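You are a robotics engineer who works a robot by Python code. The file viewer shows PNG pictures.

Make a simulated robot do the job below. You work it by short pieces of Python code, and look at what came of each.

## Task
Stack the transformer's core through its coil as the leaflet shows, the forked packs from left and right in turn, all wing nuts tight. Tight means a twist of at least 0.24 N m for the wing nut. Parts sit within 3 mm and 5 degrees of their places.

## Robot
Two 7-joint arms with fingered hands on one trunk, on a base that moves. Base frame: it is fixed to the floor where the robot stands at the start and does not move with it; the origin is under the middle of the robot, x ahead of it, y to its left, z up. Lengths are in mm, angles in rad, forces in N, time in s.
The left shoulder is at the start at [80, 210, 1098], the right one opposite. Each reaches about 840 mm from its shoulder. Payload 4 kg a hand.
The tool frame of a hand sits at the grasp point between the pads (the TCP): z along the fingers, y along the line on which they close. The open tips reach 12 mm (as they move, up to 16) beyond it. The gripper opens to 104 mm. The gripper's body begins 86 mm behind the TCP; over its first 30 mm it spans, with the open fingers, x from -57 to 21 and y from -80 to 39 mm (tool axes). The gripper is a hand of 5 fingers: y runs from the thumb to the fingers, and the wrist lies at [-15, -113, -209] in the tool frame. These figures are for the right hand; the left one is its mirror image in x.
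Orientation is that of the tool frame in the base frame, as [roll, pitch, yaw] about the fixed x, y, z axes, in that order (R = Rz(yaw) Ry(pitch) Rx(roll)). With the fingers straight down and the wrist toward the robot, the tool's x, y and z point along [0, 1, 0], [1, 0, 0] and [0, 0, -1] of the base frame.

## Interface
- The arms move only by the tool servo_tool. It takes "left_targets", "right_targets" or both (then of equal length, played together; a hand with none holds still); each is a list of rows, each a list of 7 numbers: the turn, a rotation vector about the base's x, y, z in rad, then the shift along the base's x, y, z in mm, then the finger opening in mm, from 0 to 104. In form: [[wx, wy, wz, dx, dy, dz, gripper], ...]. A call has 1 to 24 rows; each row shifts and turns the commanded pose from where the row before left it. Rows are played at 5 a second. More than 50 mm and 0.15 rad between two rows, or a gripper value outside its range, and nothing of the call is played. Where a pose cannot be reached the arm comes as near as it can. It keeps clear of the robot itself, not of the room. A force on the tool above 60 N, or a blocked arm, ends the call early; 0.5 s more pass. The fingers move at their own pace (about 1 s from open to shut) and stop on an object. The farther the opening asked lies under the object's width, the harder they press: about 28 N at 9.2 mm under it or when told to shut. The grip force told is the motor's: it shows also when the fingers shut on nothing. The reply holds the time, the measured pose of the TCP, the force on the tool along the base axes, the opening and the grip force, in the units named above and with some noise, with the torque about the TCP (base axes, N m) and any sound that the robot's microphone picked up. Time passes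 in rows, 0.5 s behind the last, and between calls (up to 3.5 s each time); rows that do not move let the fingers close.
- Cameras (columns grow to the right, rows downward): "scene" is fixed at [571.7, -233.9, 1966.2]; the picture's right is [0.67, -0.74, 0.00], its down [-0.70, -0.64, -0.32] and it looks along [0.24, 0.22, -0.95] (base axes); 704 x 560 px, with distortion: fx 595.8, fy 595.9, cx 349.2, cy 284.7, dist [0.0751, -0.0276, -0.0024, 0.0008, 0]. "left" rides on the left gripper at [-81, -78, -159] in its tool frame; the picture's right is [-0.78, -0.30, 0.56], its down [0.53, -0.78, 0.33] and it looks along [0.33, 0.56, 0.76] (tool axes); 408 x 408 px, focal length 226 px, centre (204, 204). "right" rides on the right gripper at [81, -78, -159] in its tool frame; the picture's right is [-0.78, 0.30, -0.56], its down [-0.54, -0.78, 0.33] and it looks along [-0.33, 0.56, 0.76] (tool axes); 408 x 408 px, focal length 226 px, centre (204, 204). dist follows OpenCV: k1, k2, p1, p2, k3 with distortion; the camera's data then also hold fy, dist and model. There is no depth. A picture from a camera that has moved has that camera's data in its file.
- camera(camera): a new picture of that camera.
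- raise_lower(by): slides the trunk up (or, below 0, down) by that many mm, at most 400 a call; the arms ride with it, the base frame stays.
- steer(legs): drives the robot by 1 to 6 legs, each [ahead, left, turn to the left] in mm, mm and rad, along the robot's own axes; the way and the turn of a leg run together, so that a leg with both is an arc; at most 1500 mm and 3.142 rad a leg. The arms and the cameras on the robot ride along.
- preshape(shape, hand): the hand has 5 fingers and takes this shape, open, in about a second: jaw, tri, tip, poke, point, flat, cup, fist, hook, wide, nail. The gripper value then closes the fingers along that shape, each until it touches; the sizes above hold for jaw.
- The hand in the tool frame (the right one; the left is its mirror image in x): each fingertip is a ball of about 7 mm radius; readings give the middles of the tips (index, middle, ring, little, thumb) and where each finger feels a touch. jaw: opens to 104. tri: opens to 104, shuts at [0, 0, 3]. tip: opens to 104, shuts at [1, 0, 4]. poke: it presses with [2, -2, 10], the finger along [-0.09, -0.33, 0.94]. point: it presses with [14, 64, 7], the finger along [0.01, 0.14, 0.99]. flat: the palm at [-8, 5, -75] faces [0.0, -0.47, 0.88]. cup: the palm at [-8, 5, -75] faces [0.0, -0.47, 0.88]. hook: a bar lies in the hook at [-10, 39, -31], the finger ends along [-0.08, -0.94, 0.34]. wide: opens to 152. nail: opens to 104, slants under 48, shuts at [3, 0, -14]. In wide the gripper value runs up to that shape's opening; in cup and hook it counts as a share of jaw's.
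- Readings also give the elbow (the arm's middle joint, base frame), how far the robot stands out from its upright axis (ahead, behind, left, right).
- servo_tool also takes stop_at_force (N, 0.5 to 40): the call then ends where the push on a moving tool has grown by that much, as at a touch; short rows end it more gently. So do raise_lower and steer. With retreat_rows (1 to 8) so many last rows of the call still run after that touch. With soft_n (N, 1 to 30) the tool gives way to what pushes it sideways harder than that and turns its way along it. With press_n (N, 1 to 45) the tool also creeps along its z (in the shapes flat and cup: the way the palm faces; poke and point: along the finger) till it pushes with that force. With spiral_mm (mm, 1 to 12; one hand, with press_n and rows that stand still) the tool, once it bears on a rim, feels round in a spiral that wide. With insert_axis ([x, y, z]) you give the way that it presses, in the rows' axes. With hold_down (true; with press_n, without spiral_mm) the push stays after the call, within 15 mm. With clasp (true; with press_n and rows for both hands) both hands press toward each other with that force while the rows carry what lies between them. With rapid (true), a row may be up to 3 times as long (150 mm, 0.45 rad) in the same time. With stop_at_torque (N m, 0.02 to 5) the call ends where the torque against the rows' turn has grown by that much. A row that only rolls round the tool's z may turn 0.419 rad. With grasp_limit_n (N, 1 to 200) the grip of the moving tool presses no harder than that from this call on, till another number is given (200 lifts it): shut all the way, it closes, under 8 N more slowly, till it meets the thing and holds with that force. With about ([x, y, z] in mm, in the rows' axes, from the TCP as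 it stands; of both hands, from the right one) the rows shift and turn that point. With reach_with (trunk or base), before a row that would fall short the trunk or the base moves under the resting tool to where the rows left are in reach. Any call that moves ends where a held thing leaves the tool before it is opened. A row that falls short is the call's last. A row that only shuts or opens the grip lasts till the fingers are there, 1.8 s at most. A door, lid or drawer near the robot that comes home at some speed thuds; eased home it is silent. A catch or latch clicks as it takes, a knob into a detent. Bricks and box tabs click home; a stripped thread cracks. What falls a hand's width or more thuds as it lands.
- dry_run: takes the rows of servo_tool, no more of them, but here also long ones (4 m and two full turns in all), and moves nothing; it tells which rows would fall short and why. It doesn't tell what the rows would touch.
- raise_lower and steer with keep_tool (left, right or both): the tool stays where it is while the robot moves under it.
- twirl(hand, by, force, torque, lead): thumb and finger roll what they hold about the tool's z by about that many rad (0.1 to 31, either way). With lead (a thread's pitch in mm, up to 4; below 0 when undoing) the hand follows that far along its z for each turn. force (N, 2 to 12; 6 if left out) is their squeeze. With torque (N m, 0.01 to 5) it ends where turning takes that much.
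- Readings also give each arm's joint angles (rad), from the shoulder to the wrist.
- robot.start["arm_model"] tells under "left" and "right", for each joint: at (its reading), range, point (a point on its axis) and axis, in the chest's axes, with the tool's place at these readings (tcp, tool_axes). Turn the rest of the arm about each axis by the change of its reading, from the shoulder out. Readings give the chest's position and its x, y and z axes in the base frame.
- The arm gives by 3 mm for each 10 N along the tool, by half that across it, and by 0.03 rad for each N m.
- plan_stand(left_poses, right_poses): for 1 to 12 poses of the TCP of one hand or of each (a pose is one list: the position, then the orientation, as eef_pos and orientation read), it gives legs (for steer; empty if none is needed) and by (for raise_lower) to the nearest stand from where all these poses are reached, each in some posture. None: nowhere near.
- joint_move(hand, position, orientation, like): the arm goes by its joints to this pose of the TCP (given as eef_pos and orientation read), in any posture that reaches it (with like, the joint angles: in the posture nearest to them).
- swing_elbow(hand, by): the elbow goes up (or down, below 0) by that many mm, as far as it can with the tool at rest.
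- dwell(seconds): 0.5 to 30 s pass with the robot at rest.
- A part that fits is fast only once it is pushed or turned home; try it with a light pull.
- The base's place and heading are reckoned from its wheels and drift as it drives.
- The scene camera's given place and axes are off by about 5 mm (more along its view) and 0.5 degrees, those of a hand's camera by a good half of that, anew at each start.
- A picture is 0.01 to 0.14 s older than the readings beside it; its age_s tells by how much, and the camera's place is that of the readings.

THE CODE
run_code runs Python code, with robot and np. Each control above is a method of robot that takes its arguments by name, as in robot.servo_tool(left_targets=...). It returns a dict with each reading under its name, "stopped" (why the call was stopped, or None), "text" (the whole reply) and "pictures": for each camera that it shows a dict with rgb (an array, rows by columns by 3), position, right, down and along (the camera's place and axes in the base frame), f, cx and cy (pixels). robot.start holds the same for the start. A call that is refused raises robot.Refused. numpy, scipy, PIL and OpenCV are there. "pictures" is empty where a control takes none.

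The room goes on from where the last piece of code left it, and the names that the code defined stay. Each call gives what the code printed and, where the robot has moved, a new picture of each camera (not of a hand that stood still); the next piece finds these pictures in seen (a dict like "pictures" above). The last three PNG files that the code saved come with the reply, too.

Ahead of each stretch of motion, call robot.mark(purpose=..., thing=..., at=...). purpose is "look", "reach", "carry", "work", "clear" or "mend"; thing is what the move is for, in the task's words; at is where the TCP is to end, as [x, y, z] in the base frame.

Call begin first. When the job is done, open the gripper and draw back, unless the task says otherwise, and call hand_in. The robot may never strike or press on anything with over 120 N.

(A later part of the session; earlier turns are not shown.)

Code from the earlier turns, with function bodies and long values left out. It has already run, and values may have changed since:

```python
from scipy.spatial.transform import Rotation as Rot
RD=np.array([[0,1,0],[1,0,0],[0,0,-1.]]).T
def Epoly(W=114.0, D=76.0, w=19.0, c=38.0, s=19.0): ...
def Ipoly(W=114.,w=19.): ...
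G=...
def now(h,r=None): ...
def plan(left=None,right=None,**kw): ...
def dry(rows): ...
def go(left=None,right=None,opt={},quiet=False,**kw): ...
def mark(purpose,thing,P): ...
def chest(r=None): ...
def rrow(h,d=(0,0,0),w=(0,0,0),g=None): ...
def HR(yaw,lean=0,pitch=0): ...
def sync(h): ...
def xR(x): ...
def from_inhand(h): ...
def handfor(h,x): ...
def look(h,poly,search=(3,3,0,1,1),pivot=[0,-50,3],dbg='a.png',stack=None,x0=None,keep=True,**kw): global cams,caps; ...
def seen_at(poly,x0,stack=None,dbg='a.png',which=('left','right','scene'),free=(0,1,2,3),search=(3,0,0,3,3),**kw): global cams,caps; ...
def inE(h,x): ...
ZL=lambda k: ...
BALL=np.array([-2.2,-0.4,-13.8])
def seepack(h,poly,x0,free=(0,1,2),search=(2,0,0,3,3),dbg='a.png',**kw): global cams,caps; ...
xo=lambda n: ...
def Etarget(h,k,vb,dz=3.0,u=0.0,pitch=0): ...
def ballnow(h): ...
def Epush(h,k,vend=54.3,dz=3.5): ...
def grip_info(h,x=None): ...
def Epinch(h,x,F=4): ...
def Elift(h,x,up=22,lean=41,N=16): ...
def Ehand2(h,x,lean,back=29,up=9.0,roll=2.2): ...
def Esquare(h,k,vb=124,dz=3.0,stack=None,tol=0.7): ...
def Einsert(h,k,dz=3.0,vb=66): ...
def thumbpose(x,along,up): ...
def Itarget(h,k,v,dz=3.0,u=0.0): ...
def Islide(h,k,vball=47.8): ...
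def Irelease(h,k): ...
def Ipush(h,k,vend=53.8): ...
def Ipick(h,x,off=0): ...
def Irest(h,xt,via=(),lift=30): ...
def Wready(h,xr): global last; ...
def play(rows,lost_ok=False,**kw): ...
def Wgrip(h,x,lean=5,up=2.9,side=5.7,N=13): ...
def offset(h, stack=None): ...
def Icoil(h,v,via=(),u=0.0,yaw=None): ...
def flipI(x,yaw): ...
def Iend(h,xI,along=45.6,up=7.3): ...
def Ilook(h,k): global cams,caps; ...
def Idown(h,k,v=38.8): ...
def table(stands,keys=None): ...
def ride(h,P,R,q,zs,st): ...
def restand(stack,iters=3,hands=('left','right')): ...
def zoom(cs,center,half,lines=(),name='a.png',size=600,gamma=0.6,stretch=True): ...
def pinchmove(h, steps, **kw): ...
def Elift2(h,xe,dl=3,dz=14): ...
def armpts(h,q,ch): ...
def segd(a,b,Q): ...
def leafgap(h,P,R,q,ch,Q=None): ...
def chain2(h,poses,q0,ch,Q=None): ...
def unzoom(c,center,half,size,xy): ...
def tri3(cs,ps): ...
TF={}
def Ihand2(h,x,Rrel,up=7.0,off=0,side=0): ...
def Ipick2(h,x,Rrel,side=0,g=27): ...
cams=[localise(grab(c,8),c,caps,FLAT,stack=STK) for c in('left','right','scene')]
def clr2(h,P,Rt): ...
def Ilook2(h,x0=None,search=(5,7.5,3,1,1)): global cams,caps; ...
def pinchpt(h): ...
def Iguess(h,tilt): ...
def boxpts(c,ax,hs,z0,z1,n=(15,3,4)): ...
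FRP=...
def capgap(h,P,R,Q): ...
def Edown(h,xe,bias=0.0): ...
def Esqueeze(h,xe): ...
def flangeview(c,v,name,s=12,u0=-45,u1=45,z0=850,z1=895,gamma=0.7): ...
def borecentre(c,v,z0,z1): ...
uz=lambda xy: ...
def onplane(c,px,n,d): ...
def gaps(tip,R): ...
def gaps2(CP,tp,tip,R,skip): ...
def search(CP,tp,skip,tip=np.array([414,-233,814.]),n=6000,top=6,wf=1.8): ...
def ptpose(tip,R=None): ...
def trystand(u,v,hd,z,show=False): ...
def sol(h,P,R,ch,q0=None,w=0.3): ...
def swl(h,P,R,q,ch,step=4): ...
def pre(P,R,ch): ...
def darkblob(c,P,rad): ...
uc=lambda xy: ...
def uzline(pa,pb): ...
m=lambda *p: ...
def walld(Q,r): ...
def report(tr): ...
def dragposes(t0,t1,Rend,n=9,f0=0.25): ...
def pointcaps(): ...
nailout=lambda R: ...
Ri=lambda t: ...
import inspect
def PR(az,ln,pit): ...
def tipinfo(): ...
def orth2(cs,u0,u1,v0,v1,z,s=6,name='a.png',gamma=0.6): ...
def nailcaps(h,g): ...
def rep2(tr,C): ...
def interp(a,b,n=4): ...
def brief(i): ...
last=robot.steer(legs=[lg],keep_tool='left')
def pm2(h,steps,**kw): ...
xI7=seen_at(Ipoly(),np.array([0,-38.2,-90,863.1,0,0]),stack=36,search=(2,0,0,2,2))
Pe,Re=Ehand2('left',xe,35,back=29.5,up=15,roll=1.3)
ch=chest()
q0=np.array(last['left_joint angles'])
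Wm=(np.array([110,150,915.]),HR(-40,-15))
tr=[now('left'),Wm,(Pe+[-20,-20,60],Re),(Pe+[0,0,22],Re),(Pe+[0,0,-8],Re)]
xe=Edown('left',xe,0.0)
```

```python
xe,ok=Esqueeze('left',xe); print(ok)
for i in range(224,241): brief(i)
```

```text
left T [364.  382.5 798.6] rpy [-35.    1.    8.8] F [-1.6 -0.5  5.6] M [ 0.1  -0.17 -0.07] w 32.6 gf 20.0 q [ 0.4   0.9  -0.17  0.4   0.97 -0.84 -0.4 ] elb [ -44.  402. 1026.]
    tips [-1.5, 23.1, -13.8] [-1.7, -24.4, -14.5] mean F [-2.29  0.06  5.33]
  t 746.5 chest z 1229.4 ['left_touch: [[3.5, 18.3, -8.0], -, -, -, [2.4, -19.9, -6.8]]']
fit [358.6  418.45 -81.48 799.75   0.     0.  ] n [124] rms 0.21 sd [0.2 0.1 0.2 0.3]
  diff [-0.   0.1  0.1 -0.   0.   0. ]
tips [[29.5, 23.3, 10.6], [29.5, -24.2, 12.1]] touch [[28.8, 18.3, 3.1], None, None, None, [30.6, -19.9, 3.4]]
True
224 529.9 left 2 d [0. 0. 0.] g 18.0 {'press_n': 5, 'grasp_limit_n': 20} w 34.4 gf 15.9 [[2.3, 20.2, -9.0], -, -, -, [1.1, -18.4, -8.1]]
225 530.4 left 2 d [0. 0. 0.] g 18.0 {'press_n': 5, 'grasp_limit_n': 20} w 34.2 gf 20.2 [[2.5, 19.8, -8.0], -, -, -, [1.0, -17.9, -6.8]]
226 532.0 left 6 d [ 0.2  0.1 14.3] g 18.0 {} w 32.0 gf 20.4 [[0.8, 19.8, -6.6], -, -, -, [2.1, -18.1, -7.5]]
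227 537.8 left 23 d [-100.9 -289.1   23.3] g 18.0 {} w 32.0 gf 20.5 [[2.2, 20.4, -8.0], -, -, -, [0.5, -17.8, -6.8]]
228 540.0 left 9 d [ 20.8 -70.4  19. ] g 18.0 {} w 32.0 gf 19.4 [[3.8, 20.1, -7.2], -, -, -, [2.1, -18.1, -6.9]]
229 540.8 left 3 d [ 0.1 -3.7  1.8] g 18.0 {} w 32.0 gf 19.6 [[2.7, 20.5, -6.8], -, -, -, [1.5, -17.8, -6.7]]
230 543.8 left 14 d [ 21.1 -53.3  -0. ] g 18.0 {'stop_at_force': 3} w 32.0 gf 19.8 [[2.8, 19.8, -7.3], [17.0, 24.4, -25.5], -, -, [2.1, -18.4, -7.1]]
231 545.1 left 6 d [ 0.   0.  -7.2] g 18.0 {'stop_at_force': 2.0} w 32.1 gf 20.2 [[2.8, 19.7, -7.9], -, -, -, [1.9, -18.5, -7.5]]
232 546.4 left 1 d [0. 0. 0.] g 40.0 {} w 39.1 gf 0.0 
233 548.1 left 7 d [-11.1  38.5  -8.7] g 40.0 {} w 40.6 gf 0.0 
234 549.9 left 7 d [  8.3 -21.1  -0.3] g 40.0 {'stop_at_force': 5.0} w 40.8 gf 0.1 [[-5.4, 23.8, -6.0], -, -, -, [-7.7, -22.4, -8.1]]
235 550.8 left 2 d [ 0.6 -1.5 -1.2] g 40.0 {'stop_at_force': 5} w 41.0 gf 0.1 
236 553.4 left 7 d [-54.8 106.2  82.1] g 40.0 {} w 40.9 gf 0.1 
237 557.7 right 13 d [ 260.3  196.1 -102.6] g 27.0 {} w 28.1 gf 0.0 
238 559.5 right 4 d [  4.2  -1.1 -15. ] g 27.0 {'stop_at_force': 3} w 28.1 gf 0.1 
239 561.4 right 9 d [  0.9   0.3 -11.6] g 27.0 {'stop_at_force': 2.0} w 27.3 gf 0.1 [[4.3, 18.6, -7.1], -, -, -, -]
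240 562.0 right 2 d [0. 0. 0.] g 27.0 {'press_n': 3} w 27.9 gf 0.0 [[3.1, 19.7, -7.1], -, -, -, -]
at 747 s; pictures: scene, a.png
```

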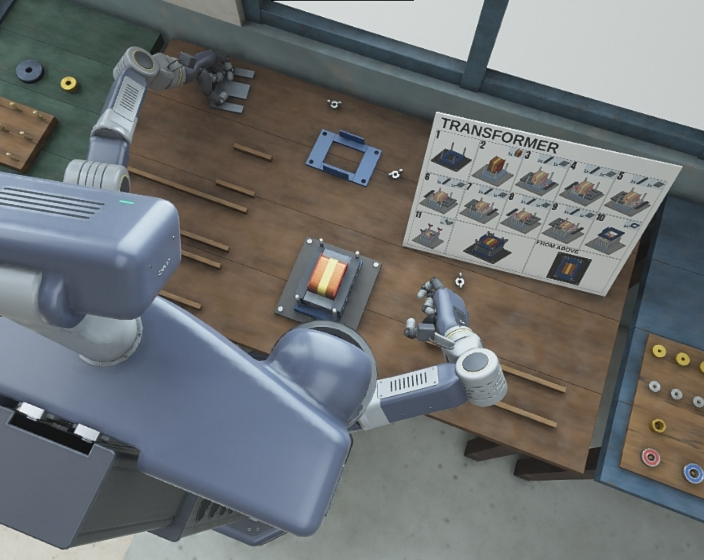

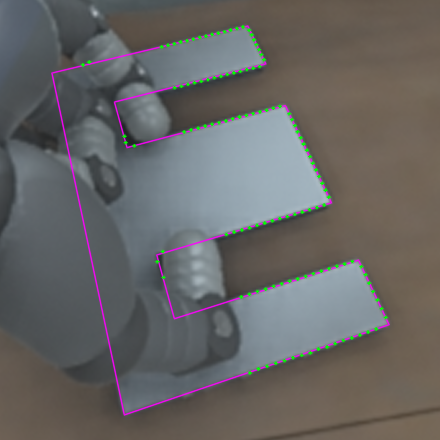

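```python
FLAT=[]
x=Elift2('left',xe)
```

```text
left T [362.5 383.3 811.5] rpy [-38.    1.3   8.7] F [-0.6  0.4 -2.4] M [ 0.01 -0.    0.05] w 31.7 gf 20.6 q [ 0.41  0.89 -0.15  0.44  0.99 -0.9  -0.38] elb [ -49.  405. 1020.]
    tips [-1.5, 23.1, -13.8] [-2.2, -24.3, -14.7] mean F 
  t 748.0 chest z 1229.7 ['left_touch: [[3.1, 18.3, -8.4], -, -, -, [1.8, -20.3, -7.0]]']
fit [357.5  418.3  -81.85 810.89  -1.05   0.02] n [127] rms 0.24 sd [0.2 0.2 0.2 0.9 0.4 0.8]
  was [357.1 419.3 -81.5 810.7  -0.3  -3. ]
tips [[27.8, 23.0, 12.3], [28.2, -24.4, 13.7]] touch [[27.5, 18.2, 5.3], None, None, None, [29.8, -20.4, 5.1]]
rel 38.0
at 748 s; pictures: scene, left, a.png
```

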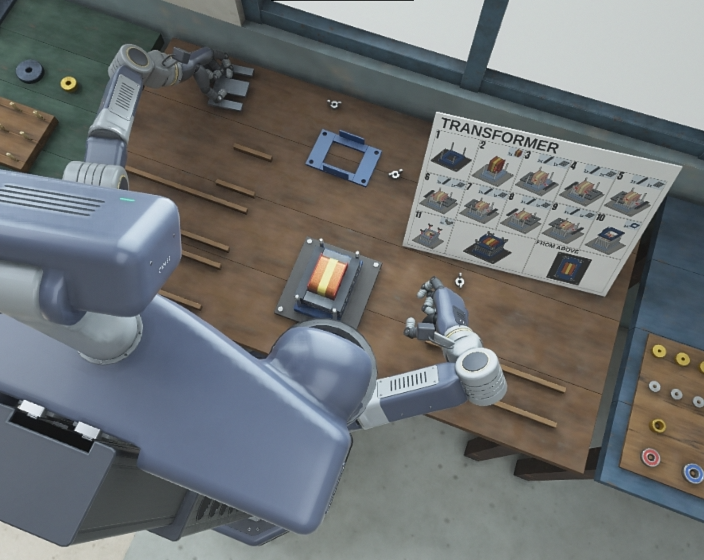

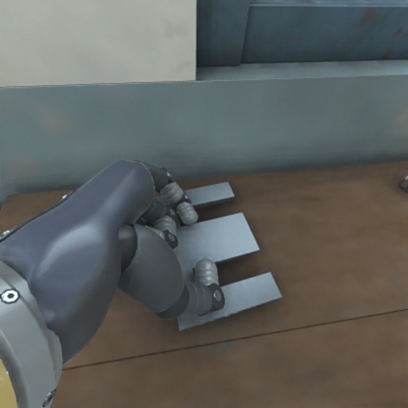

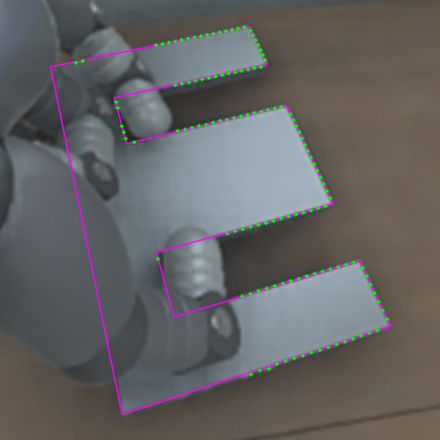

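```python
W=[handfor('left',np.array(x_,float))+(18,) for x_ in ([325,410,-82.5,826,0,0],[20,235,-89.5,833,0,0],[0,150,-90,858,0,0],[0,133,-90,ZL(7)+3,0,0])]
mark('carry','forked pack',handfor('left',Etarget('left',7,68,dz=0.5))[0])
go(left=W,vmax=20,wmax=0.085,rnd=25)
x=look('left',Epoly(),search=(2,4,2,1,1),stack=36); grip_info('left'); print('tip centre',(xR(x)@[76,0,0]+[x[0],x[1],x[3]]).round(1))
```

```text
track err left [-0.3  0.9 -2.8] [0.25 0.31 0.25]
  track err left [-1.2  0.6 -3. ] [-0.12  0.02 -0.17]
left T [ -1.3  98.4 863.3] rpy [-38.1   0.3   0.4] F [ 1.1 -0.1 -2.5] M [0.01 0.04 0.  ] w 31.3 gf 19.5 q [ 0.42 -0.57 -0.58  2.11  0.29 -0.92  0.12] elb [-412.  253.  985.]
    tips [-1.5, 23.1, -13.8] [-2.2, -24.3, -14.7] mean F 
  t 754.9 chest z 1229.9 ['left_touch: [[2.0, 18.2, -8.2], -, -, -, [2.0, -19.3, -6.5]]']
 loc left [ 0.33 -0.14  0.34 -0.08 -0.05 -0.06] [] 2 cost 1.2
 loc right [-0.08  0.78  0.55  0.21  0.12 -0.21] [7] 2 cost 6.4
fit [  0.66 134.95 -89.86 869.23  -0.16   6.75] n [121, 62, 132] rms 0.33 sd [0.2 0.1 0.2 0.9 0.3 0.7]
  was [ -1.1 133.7 -90.1 862.6  -0.1  -0.1]
tips [[28.2, 21.1, 9.2], [28.3, -26.3, 10.4]] touch [[29.7, 16.2, 2.8], None, None, None, [31.0, -21.3, 1.7]]
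tip centre [  0.9  59.5 860.3]
at 755 s; pictures: scene, left, a.png
```

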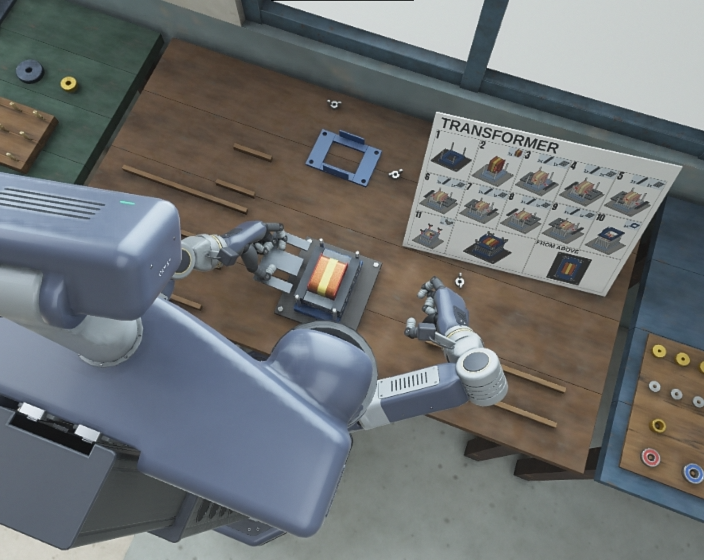

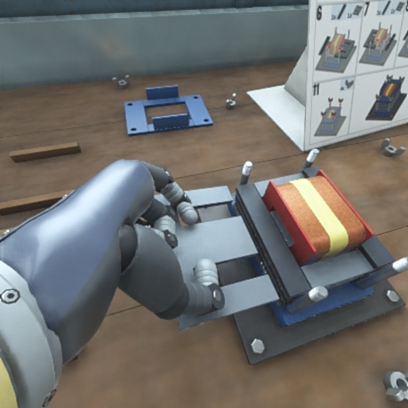

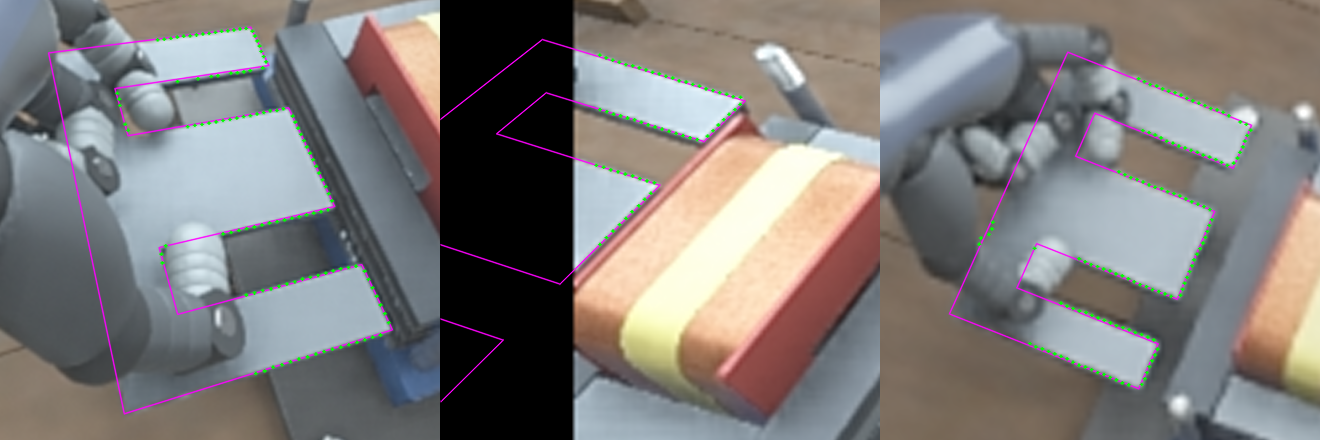

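```python
cL=cams[0]
flangeview(cL,27.6,'a.png'); print(borecentre(cL,27.6,865,869))
```

```text
[-37.6 -20.   18.6  35.9]
at 755 s; pictures: a.png
```

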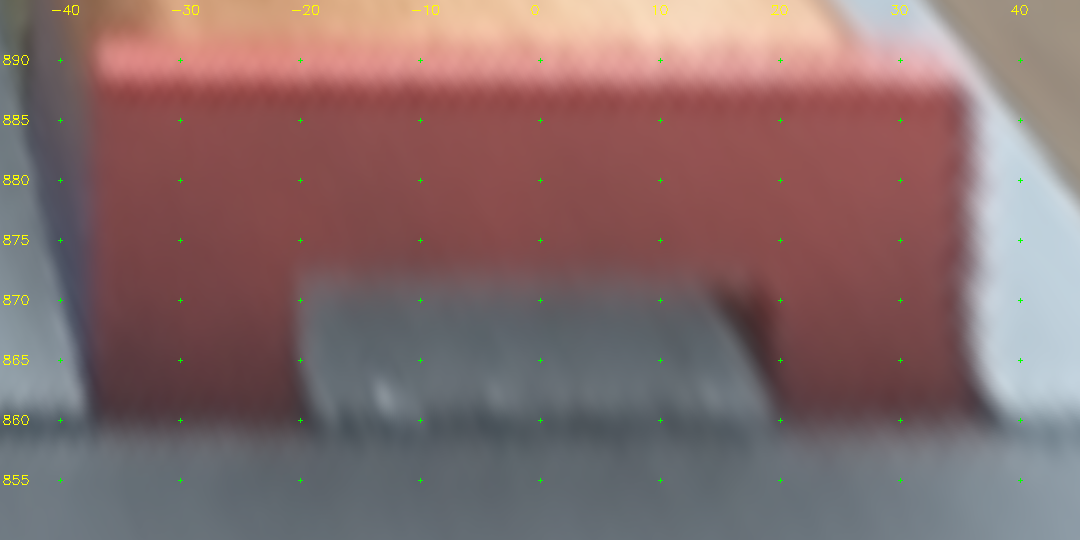

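```python
def Ex(u,vt,zt,pitch,yaw=-90.,roll=0.):
    x=np.array([0,0,yaw,0,roll,pitch],float); o=np.array([u,vt,zt])-xR(x)@[76,0,0]; x[0],x[1],x[3]=o; return x
def Etip(x): return (xR(x)@[76,0,0]+[x[0],x[1],x[3]]).round(1)
sync('left')
W=[handfor('left',Ex(-0.3,54,866,3))+(18,),handfor('left',Ex(-0.3,44,866,3))+(18,)]
go(left=W,vmax=3.5,wmax=0.03,rnd=2,opt=dict(stop_at_force=2.5))
x=look('left',Epoly(),search=(1,3,1,1,1),stack=36); grip_info('left'); print('tip',Etip(x)); print(borecentre(cams[0],27.6,867,870))
```

```text
track err left [2.1 1.4 0.9] [-0.09  0.26  0.32]
left T [ -0.2  84.5 867.3] rpy [-41.9   0.4   0.6] F [ 0.3  0.6 -1.5] M [-0.04 -0.01  0.01] w 31.3 gf 20.5 q [ 0.42 -0.57 -0.59  2.09  0.35 -0.89  0.12] elb [-415.  256.  984.]
    tips [-1.5, 23.1, -13.8] [-2.2, -24.3, -14.7] mean F 
  t 756.7 chest z 1229.9 ['left_touch: [[3.3, 18.2, -8.1], -, -, -, [2.5, -20.9, -7.4]]']
 loc left [ 0.66 -0.06  0.27 -0.06 -0.16 -0.14] [7] 2 cost 2.9
 loc right [-0.07  0.81  0.54  0.21  0.12 -0.2 ] [7] 2 cost 5.8
fit [  0.75 119.87 -90.01 870.47  -0.09   3.89] n [112, 52, 135] rms 0.31 sd [0.2 0.2 0.2 0.8 0.3 0.6]
  was [  1.6 121.4 -89.7 870.8  -0.3   2.9]
tips [[26.4, 22.1, 9.8], [26.7, -25.3, 11.2]] touch [[27.2, 17.2, 2.4], None, None, None, [28.6, -21.9, 2.7]]
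tip [  0.7  44.  865.3]
[-37.6 -20.   18.8  35.2]
at 757 s; pictures: scene, left, a.png
```

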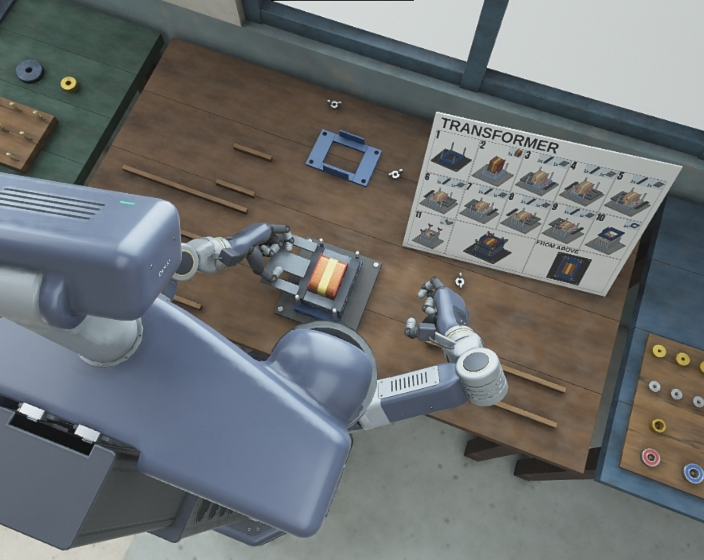

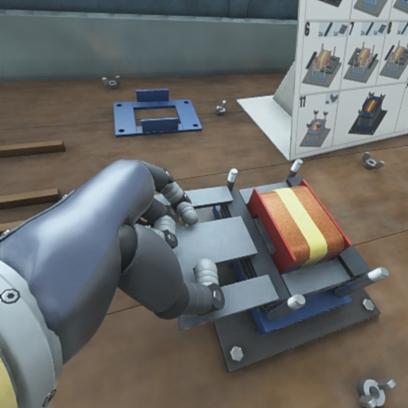

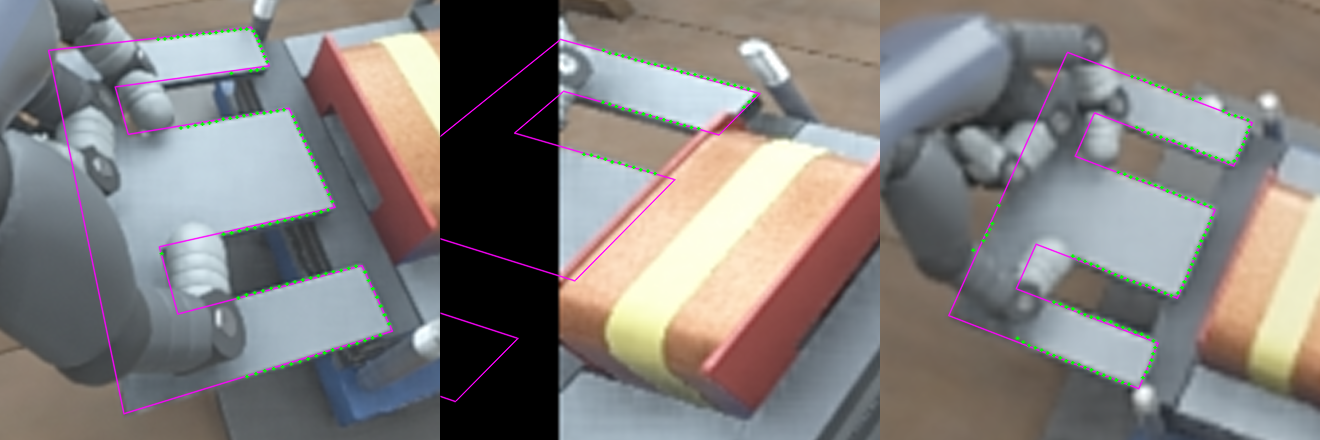

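```python
play({'left':[rrow('left',(-0.5,-2,-0.7)),rrow('left',(-0.4,-2.5,-0.7))]+[rrow('left',(0,-2.4,-0.9))]*3},stop_at_force=3)
x=look('left',Epoly(),search=(1,3,1,1,1),stack=36); grip_info('left'); print('tip',Etip(x))
flangeview(cams[0],27.6,'b.png')
```

```text
track err left [ 0.5 -1.2  1.1] [-0.04  0.13 -0.01]
left T [ -1.6  70.9 863.9] rpy [-41.9   0.4   0.4] F [-0.2  0.4 -2.5] M [-0.    0.02 -0.01] w 31.3 gf 20.1 q [ 0.42 -0.58 -0.64  2.07  0.3  -0.86  0.15] elb [-416.  256.  985.]
    tips [-1.5, 23.1, -13.8] [-2.2, -24.3, -14.7] mean F 
  t 758.2 chest z 1229.9 ['left_touch: [[2.8, 18.4, -7.6], -, -, -, [2.2, -20.0, -7.1]]']
 loc left [ 1.09 -0.22  0.02 -0.03 -0.18 -0.02] [6] 2 cost 3.9
 loc right [-0.07  0.84  0.58  0.23  0.14 -0.24] [8] 2 cost 7.3
fit [ -0.81 107.55 -89.91 866.27   0.15   2.18] n [117, 41, 111] rms 0.28 sd [0.3 0.2 0.2 0.8 0.3 0.6]
  was [ -0.6 106.3 -90.2 867.1  -0.1   3.9]
tips [[28.1, 22.3, 9.7], [28.2, -25.1, 11.4]] touch [[29.3, 17.5, 2.4], None, None, None, [30.3, -20.9, 2.8]]
tip [ -0.7  31.6 863.4]
at 758 s; pictures: scene, left, a.png, b.png
```

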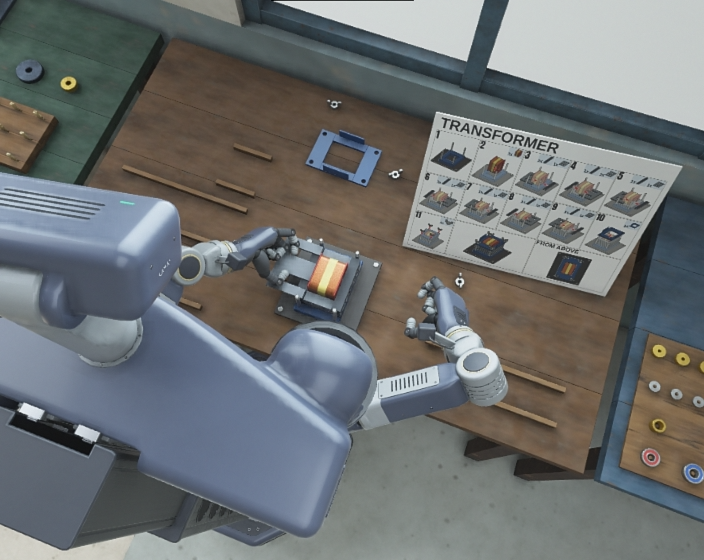

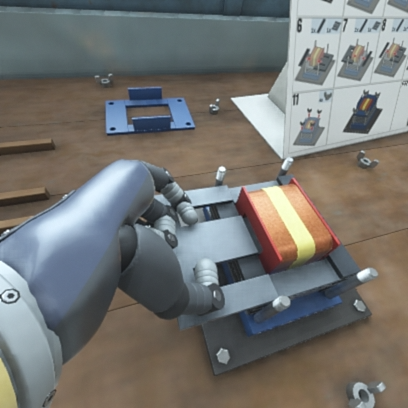

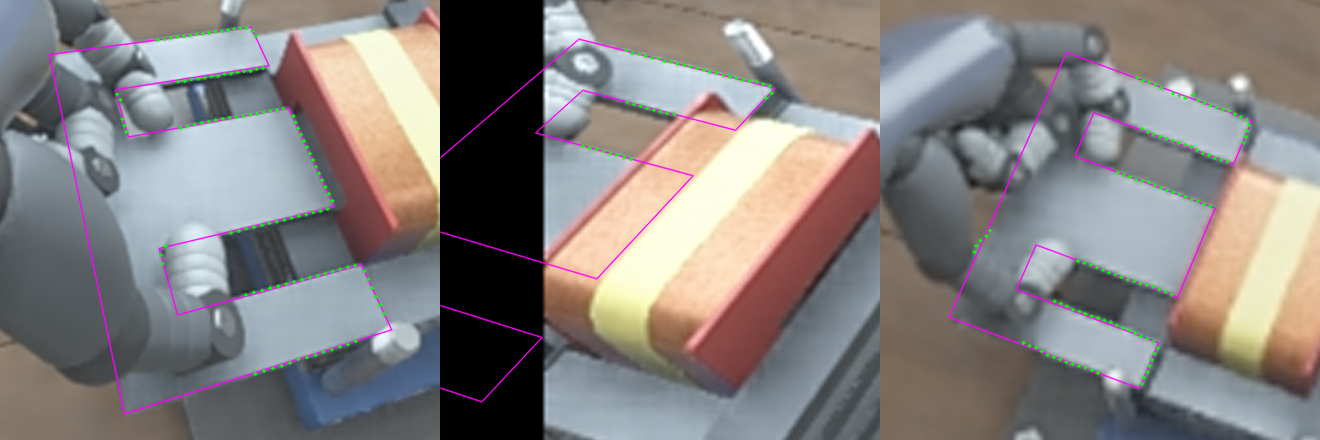

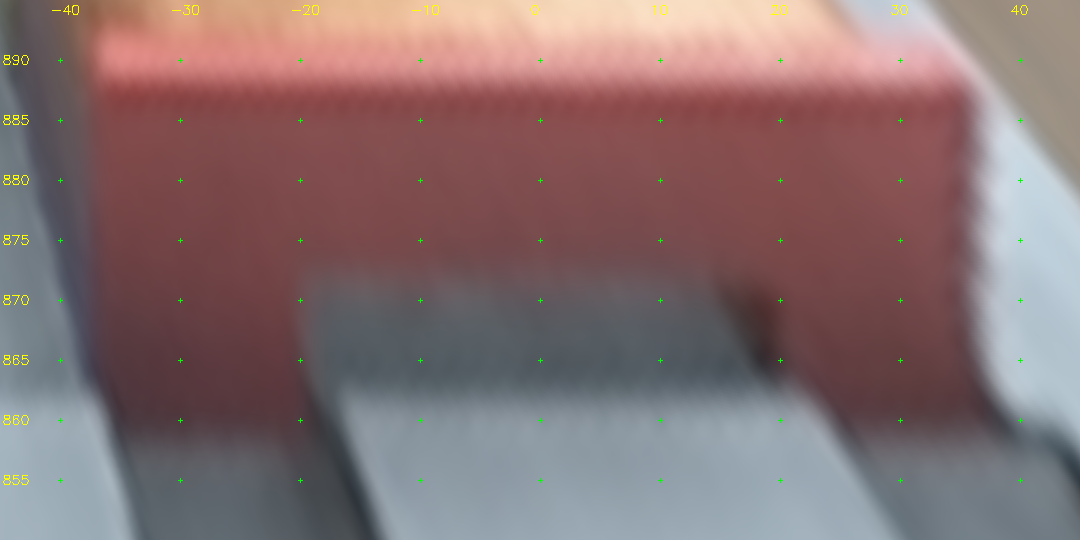

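```python
play({'left':[rrow('left',(0.6,-1.2,-0.2)),rrow('left',(0,-2,-0.2))]+[rrow('left',(0,-2.5,-0.1))]*2+[rrow('left',(0,-3.6,0))]*7},stop_at_force=4)
x=look('left',Epoly(),search=(1,2,1,2,2),stack=36); grip_info('left'); print('tip',Etip(x))
```

```text
track err left [-2.1 -0.1  1.4] [0.15 0.07 0.17]
left T [ -3.4  38.  864.1] rpy [-41.8   0.4   0.6] F [ 0.2 -0.2 -2.7] M [-0.02 -0.    0.  ] w 31.3 gf 20.0 q [ 0.46 -0.56 -0.79  2.02  0.15 -0.8   0.28] elb [-410.  252.  981.]
    tips [-2.1, 23.6, -12.6] [-2.2, -24.3, -14.7] mean F 
  t 760.8 chest z 1230.0 ['left_touch: [[2.8, 18.3, -7.5], -, -, -, [1.8, -20.0, -6.6]]']
 loc left [ 0.6   0.59  0.13  0.07 -0.09  0.01] [] 2 cost 1.5
 loc right [-0.07  0.82  0.62  0.23  0.13 -0.24] [8] 2 cost 7.4
fit [ -1.03  74.61 -89.72 865.84  -0.01   2.18] n [54, 46, 74] rms 0.36 sd [0.3 0.2 0.3 0.7 0.3 0.6]
  was [ -2.6  74.6 -89.7 866.6   0.2   2.4]
tips [[29.3, 21.1, 10.0], [28.1, -26.8, 11.9]] touch [[29.3, 15.8, 3.0], None, None, None, [30.9, -22.5, 3.3]]
tip [ -0.7  -1.3 863. ]
at 761 s; pictures: scene, left, a.png
```

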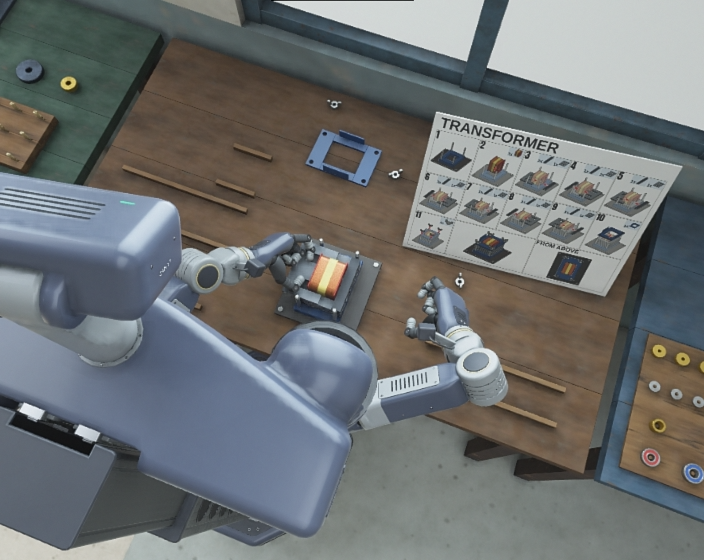

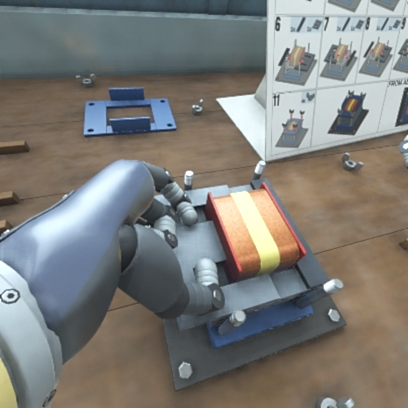

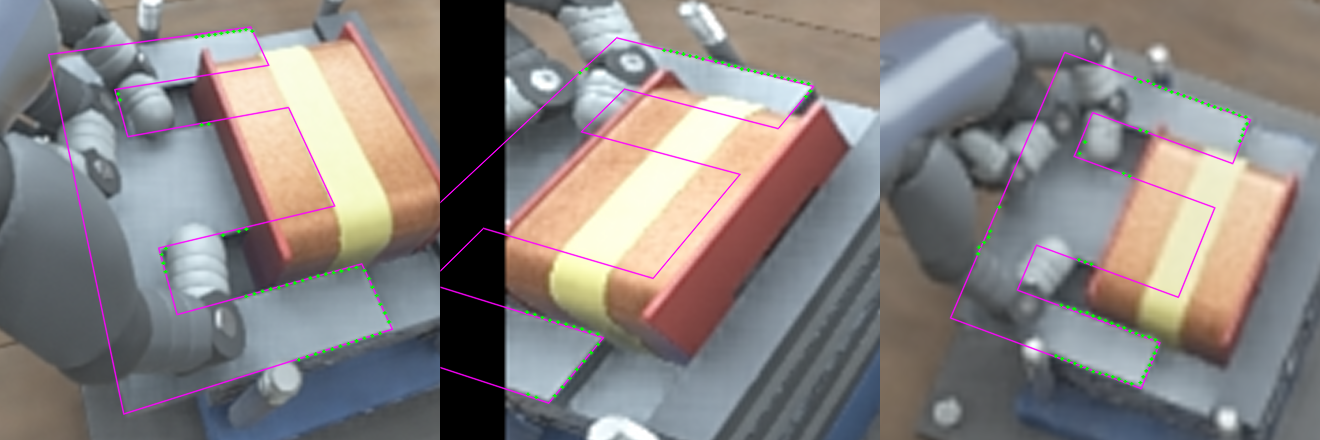

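```python
play({'left':[rrow('left',(0.3,-3.3,-0.2))]*2+[rrow('left',(0,0,-0.9))]*4},stop_at_force=2.5); print(from_inhand('left').round(1))
x=look('left',Epoly(),search=(1,2,1,2,2),stack=36); print('tip',Etip(x)); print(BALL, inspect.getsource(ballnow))
```

```text
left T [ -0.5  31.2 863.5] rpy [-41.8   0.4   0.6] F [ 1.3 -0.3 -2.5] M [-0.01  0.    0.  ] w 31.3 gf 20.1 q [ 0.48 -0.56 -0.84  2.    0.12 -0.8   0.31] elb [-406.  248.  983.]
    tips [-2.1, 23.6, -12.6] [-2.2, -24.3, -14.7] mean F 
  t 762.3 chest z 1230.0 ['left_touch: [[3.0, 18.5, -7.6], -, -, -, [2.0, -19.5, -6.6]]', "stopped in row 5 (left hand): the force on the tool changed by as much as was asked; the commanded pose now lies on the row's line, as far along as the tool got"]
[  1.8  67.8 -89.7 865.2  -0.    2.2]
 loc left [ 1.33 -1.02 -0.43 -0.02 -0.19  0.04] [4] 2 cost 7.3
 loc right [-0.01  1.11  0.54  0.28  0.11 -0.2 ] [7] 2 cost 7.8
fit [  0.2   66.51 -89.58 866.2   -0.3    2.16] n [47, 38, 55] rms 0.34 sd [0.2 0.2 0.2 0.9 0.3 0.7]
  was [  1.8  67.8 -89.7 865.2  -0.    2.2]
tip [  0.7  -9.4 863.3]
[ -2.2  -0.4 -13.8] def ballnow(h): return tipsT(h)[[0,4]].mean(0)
at 762 s; pictures: scene, left, a.png
```

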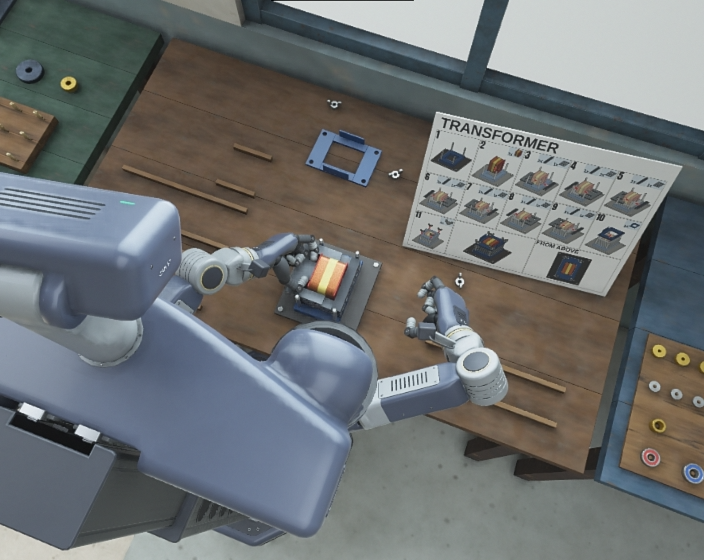

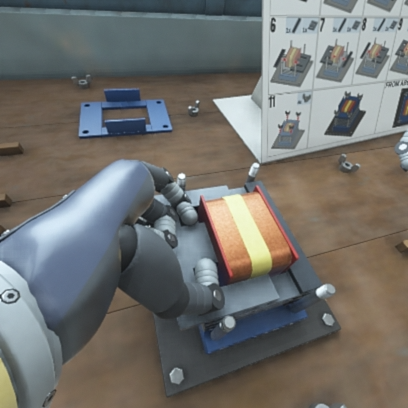

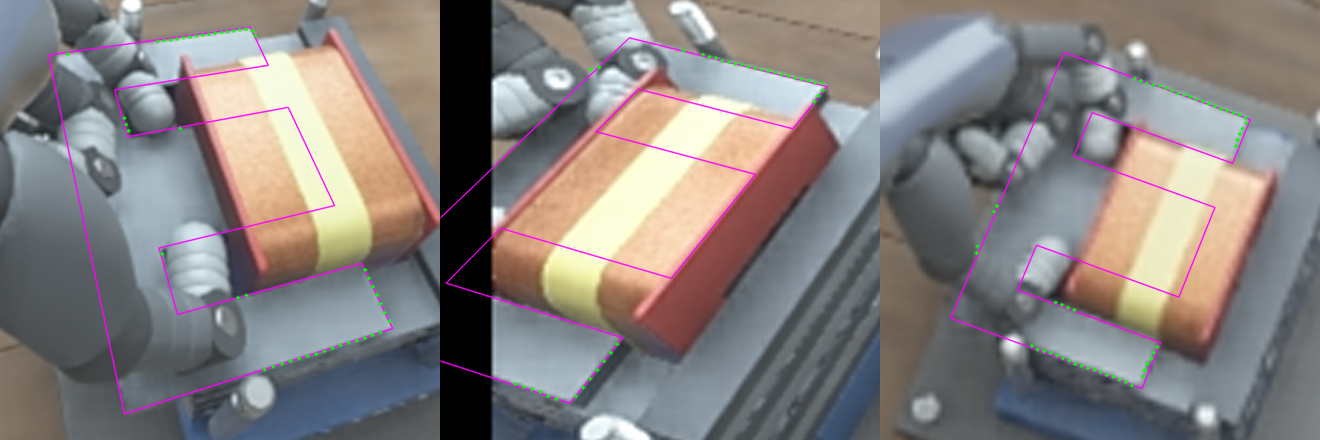

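```python
Epush('left',7,vend=54.3,dz=4)
xE7=seen_at(Epoly(),np.array([0,47.8,-90,863.1,0,0]),stack=36,search=(1,0,0,2,2),free=(0,1,2)); print(Etip(xE7))
```

```text
ball [ -0.5  77.3 868. ]
  track err left [0.2 1.1 1.2] [-0.19  0.17  0.  ]
left T [  0.5  48.  855.9] rpy [-40.2   0.2   0. ] F [-0.5  1.5 -0.1] M [-0.01  0.   -0.01] w 40.3 gf 0.0 q [ 0.44 -0.55 -0.76  2.01  0.16 -0.81  0.26] elb [-407.  255.  982.]
    tips [-0.3, 26.8, -13.6] [-1.1, -28.8, -15.1] mean F 
  t 767.4 chest z 1230.0 ['left_touch: [-, -, -, -, [-6.9, -23.0, -8.1]]']
ball [ -0.5  56.7 867.3]
 loc left [ 1.55  0.14 -0.05  0.03 -0.19  0.08] [] 2 cost 2.9
 loc right [-0.04  1.05  0.5   0.26  0.09 -0.13] [6] 2 cost 6.0
fit [ -0.28  48.63 -89.68 863.1    0.     0.  ] n [125, 72, 117] rms 0.32 sd [0.1 0.1 0.1]
[  0.1 -27.4 863.1]
at 767 s; pictures: scene, left, a.png
```

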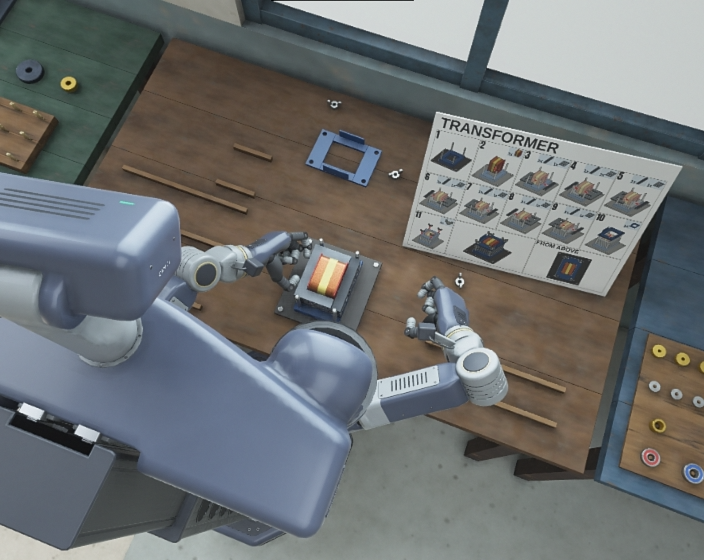

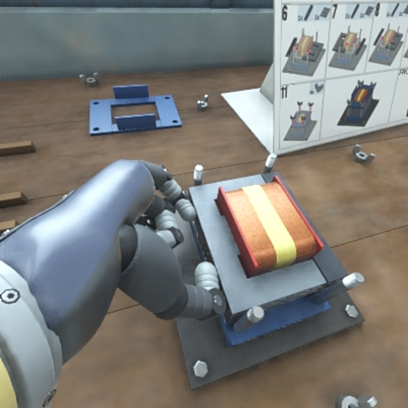

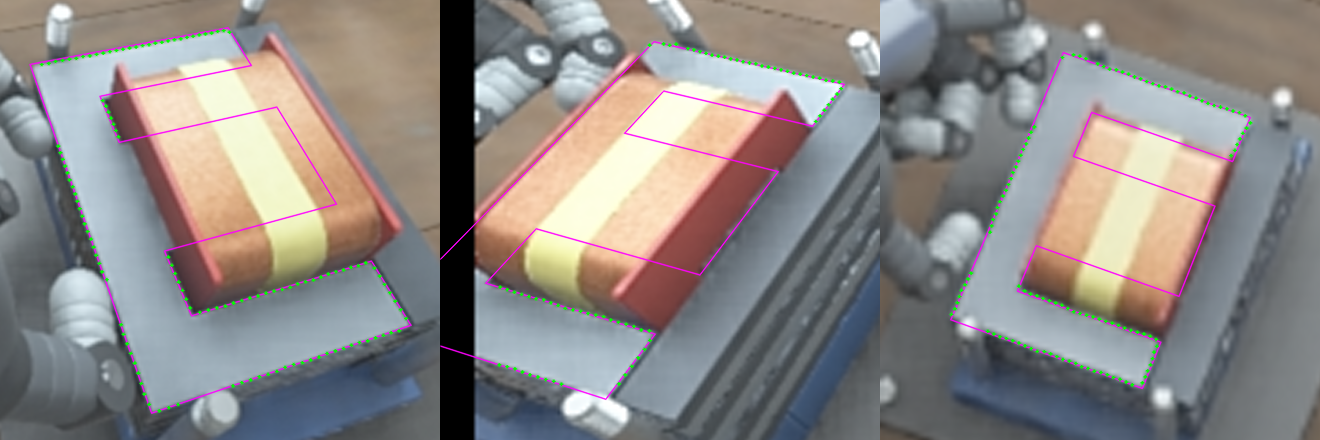

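```python
play({'left':[rrow('left',(0,-0.75,-0.2))]*2},stop_at_force=5); print(ballnow('left'))
xE7=seen_at(Epoly(),xE7,stack=36,search=(1,0,0,1,1),free=(0,1,2)); print(Etip(xE7))
xI7=seen_at(Ipoly(),xI7,stack=36,search=None,free=(0,1,2),dbg='b.png')
print(TF); print(FRP.shape)
```

```text
track err left [-1.   0.8  1.5] [-0.09 -0.05 -0.  ]
left T [ -0.6  46.7 856.4] rpy [-40.2   0.1  -0. ] F [ 0.1  1.9 -0.3] M [-0.01 -0.03  0.04] w 41.5 gf 0.0 q [ 0.44 -0.55 -0.76  2.01  0.16 -0.81  0.26] elb [-407.  255.  982.]
    tips [-1.3, 27.4, -14.0] [-2.2, -28.0, -14.4] mean F 
  t 768.2 chest z 1230.0 ['left_touch: [-, -, -, -, [-8.1, -22.6, -7.8]]']
[ -0.91515474  54.52058303 868.37284828]
 loc left [ 1.66 -0.23  0.3  -0.07 -0.2   0.02] [] 2 cost 3.6
 loc right [-0.09  1.01  0.5   0.25  0.09 -0.12] [6] 2 cost 6.4
fit [ -0.47  47.56 -89.09 863.1    0.     0.  ] n [112, 83, 108] rms 0.26 sd [0.1 0.1 0.1]
[  0.7 -28.4 863.1]
 loc left [ 1.64 -0.23  0.3  -0.07 -0.2   0.02] [] 2 cost 3.5
 loc right [-0.1   0.99  0.51  0.25  0.09 -0.13] [6] 2 cost 6.5
fit [  0.1  -39.15 -89.18 863.65   0.     0.  ] n [7, 100, 79] rms 0.38 sd [0.3 0.1 0.2]
{'cFL': array([341.04030745, 148.6708402 , 808.43069478]), 'cFR': array([337.02706475,   5.52581335, 808.50236655]), 'cNR': array([243.9871432 ,   8.96128436, 806.32903757]), 'cNL': array([248.03347454, 151.73259924, 805.76493857]), 'hFL': array([332.09162195, 139.64578525, 807.64378885]), 'hFR': array([328.37315624,  15.8975956 , 807.17943629]), 'hNR': array([252.82391448,  18.22544453, 807.06030655]), 'hNL': array([256.16231331, 141.67727376, 807.82508839]), 'tFL': array([338.77327225, 106.81557243, 829.31171069]), 'tFR': array([338.06907977,  47.02923172, 828.87163527]), 'tNL': array([248.43173412, 109.19474179, 828.44571328]), 'tNR': array([247.16251161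,  50.85338427, 827.74415726]), 'n1': array([406.96185208, 145.55232523, 811.93325675]), 'n1a': array([405.13749437, 158.16329945, 820.92584283]), 'n1b': array([410.51249825, 133.27302283, 820.90581694]), 'n2': array([288.93040873, -40.98464092, 812.90588675]), 'n2b': array([298.89749532, -50.3623816 , 820.7948953 ])}
(785, 3)
at 768 s; pictures: scene, a.png, b.png
```

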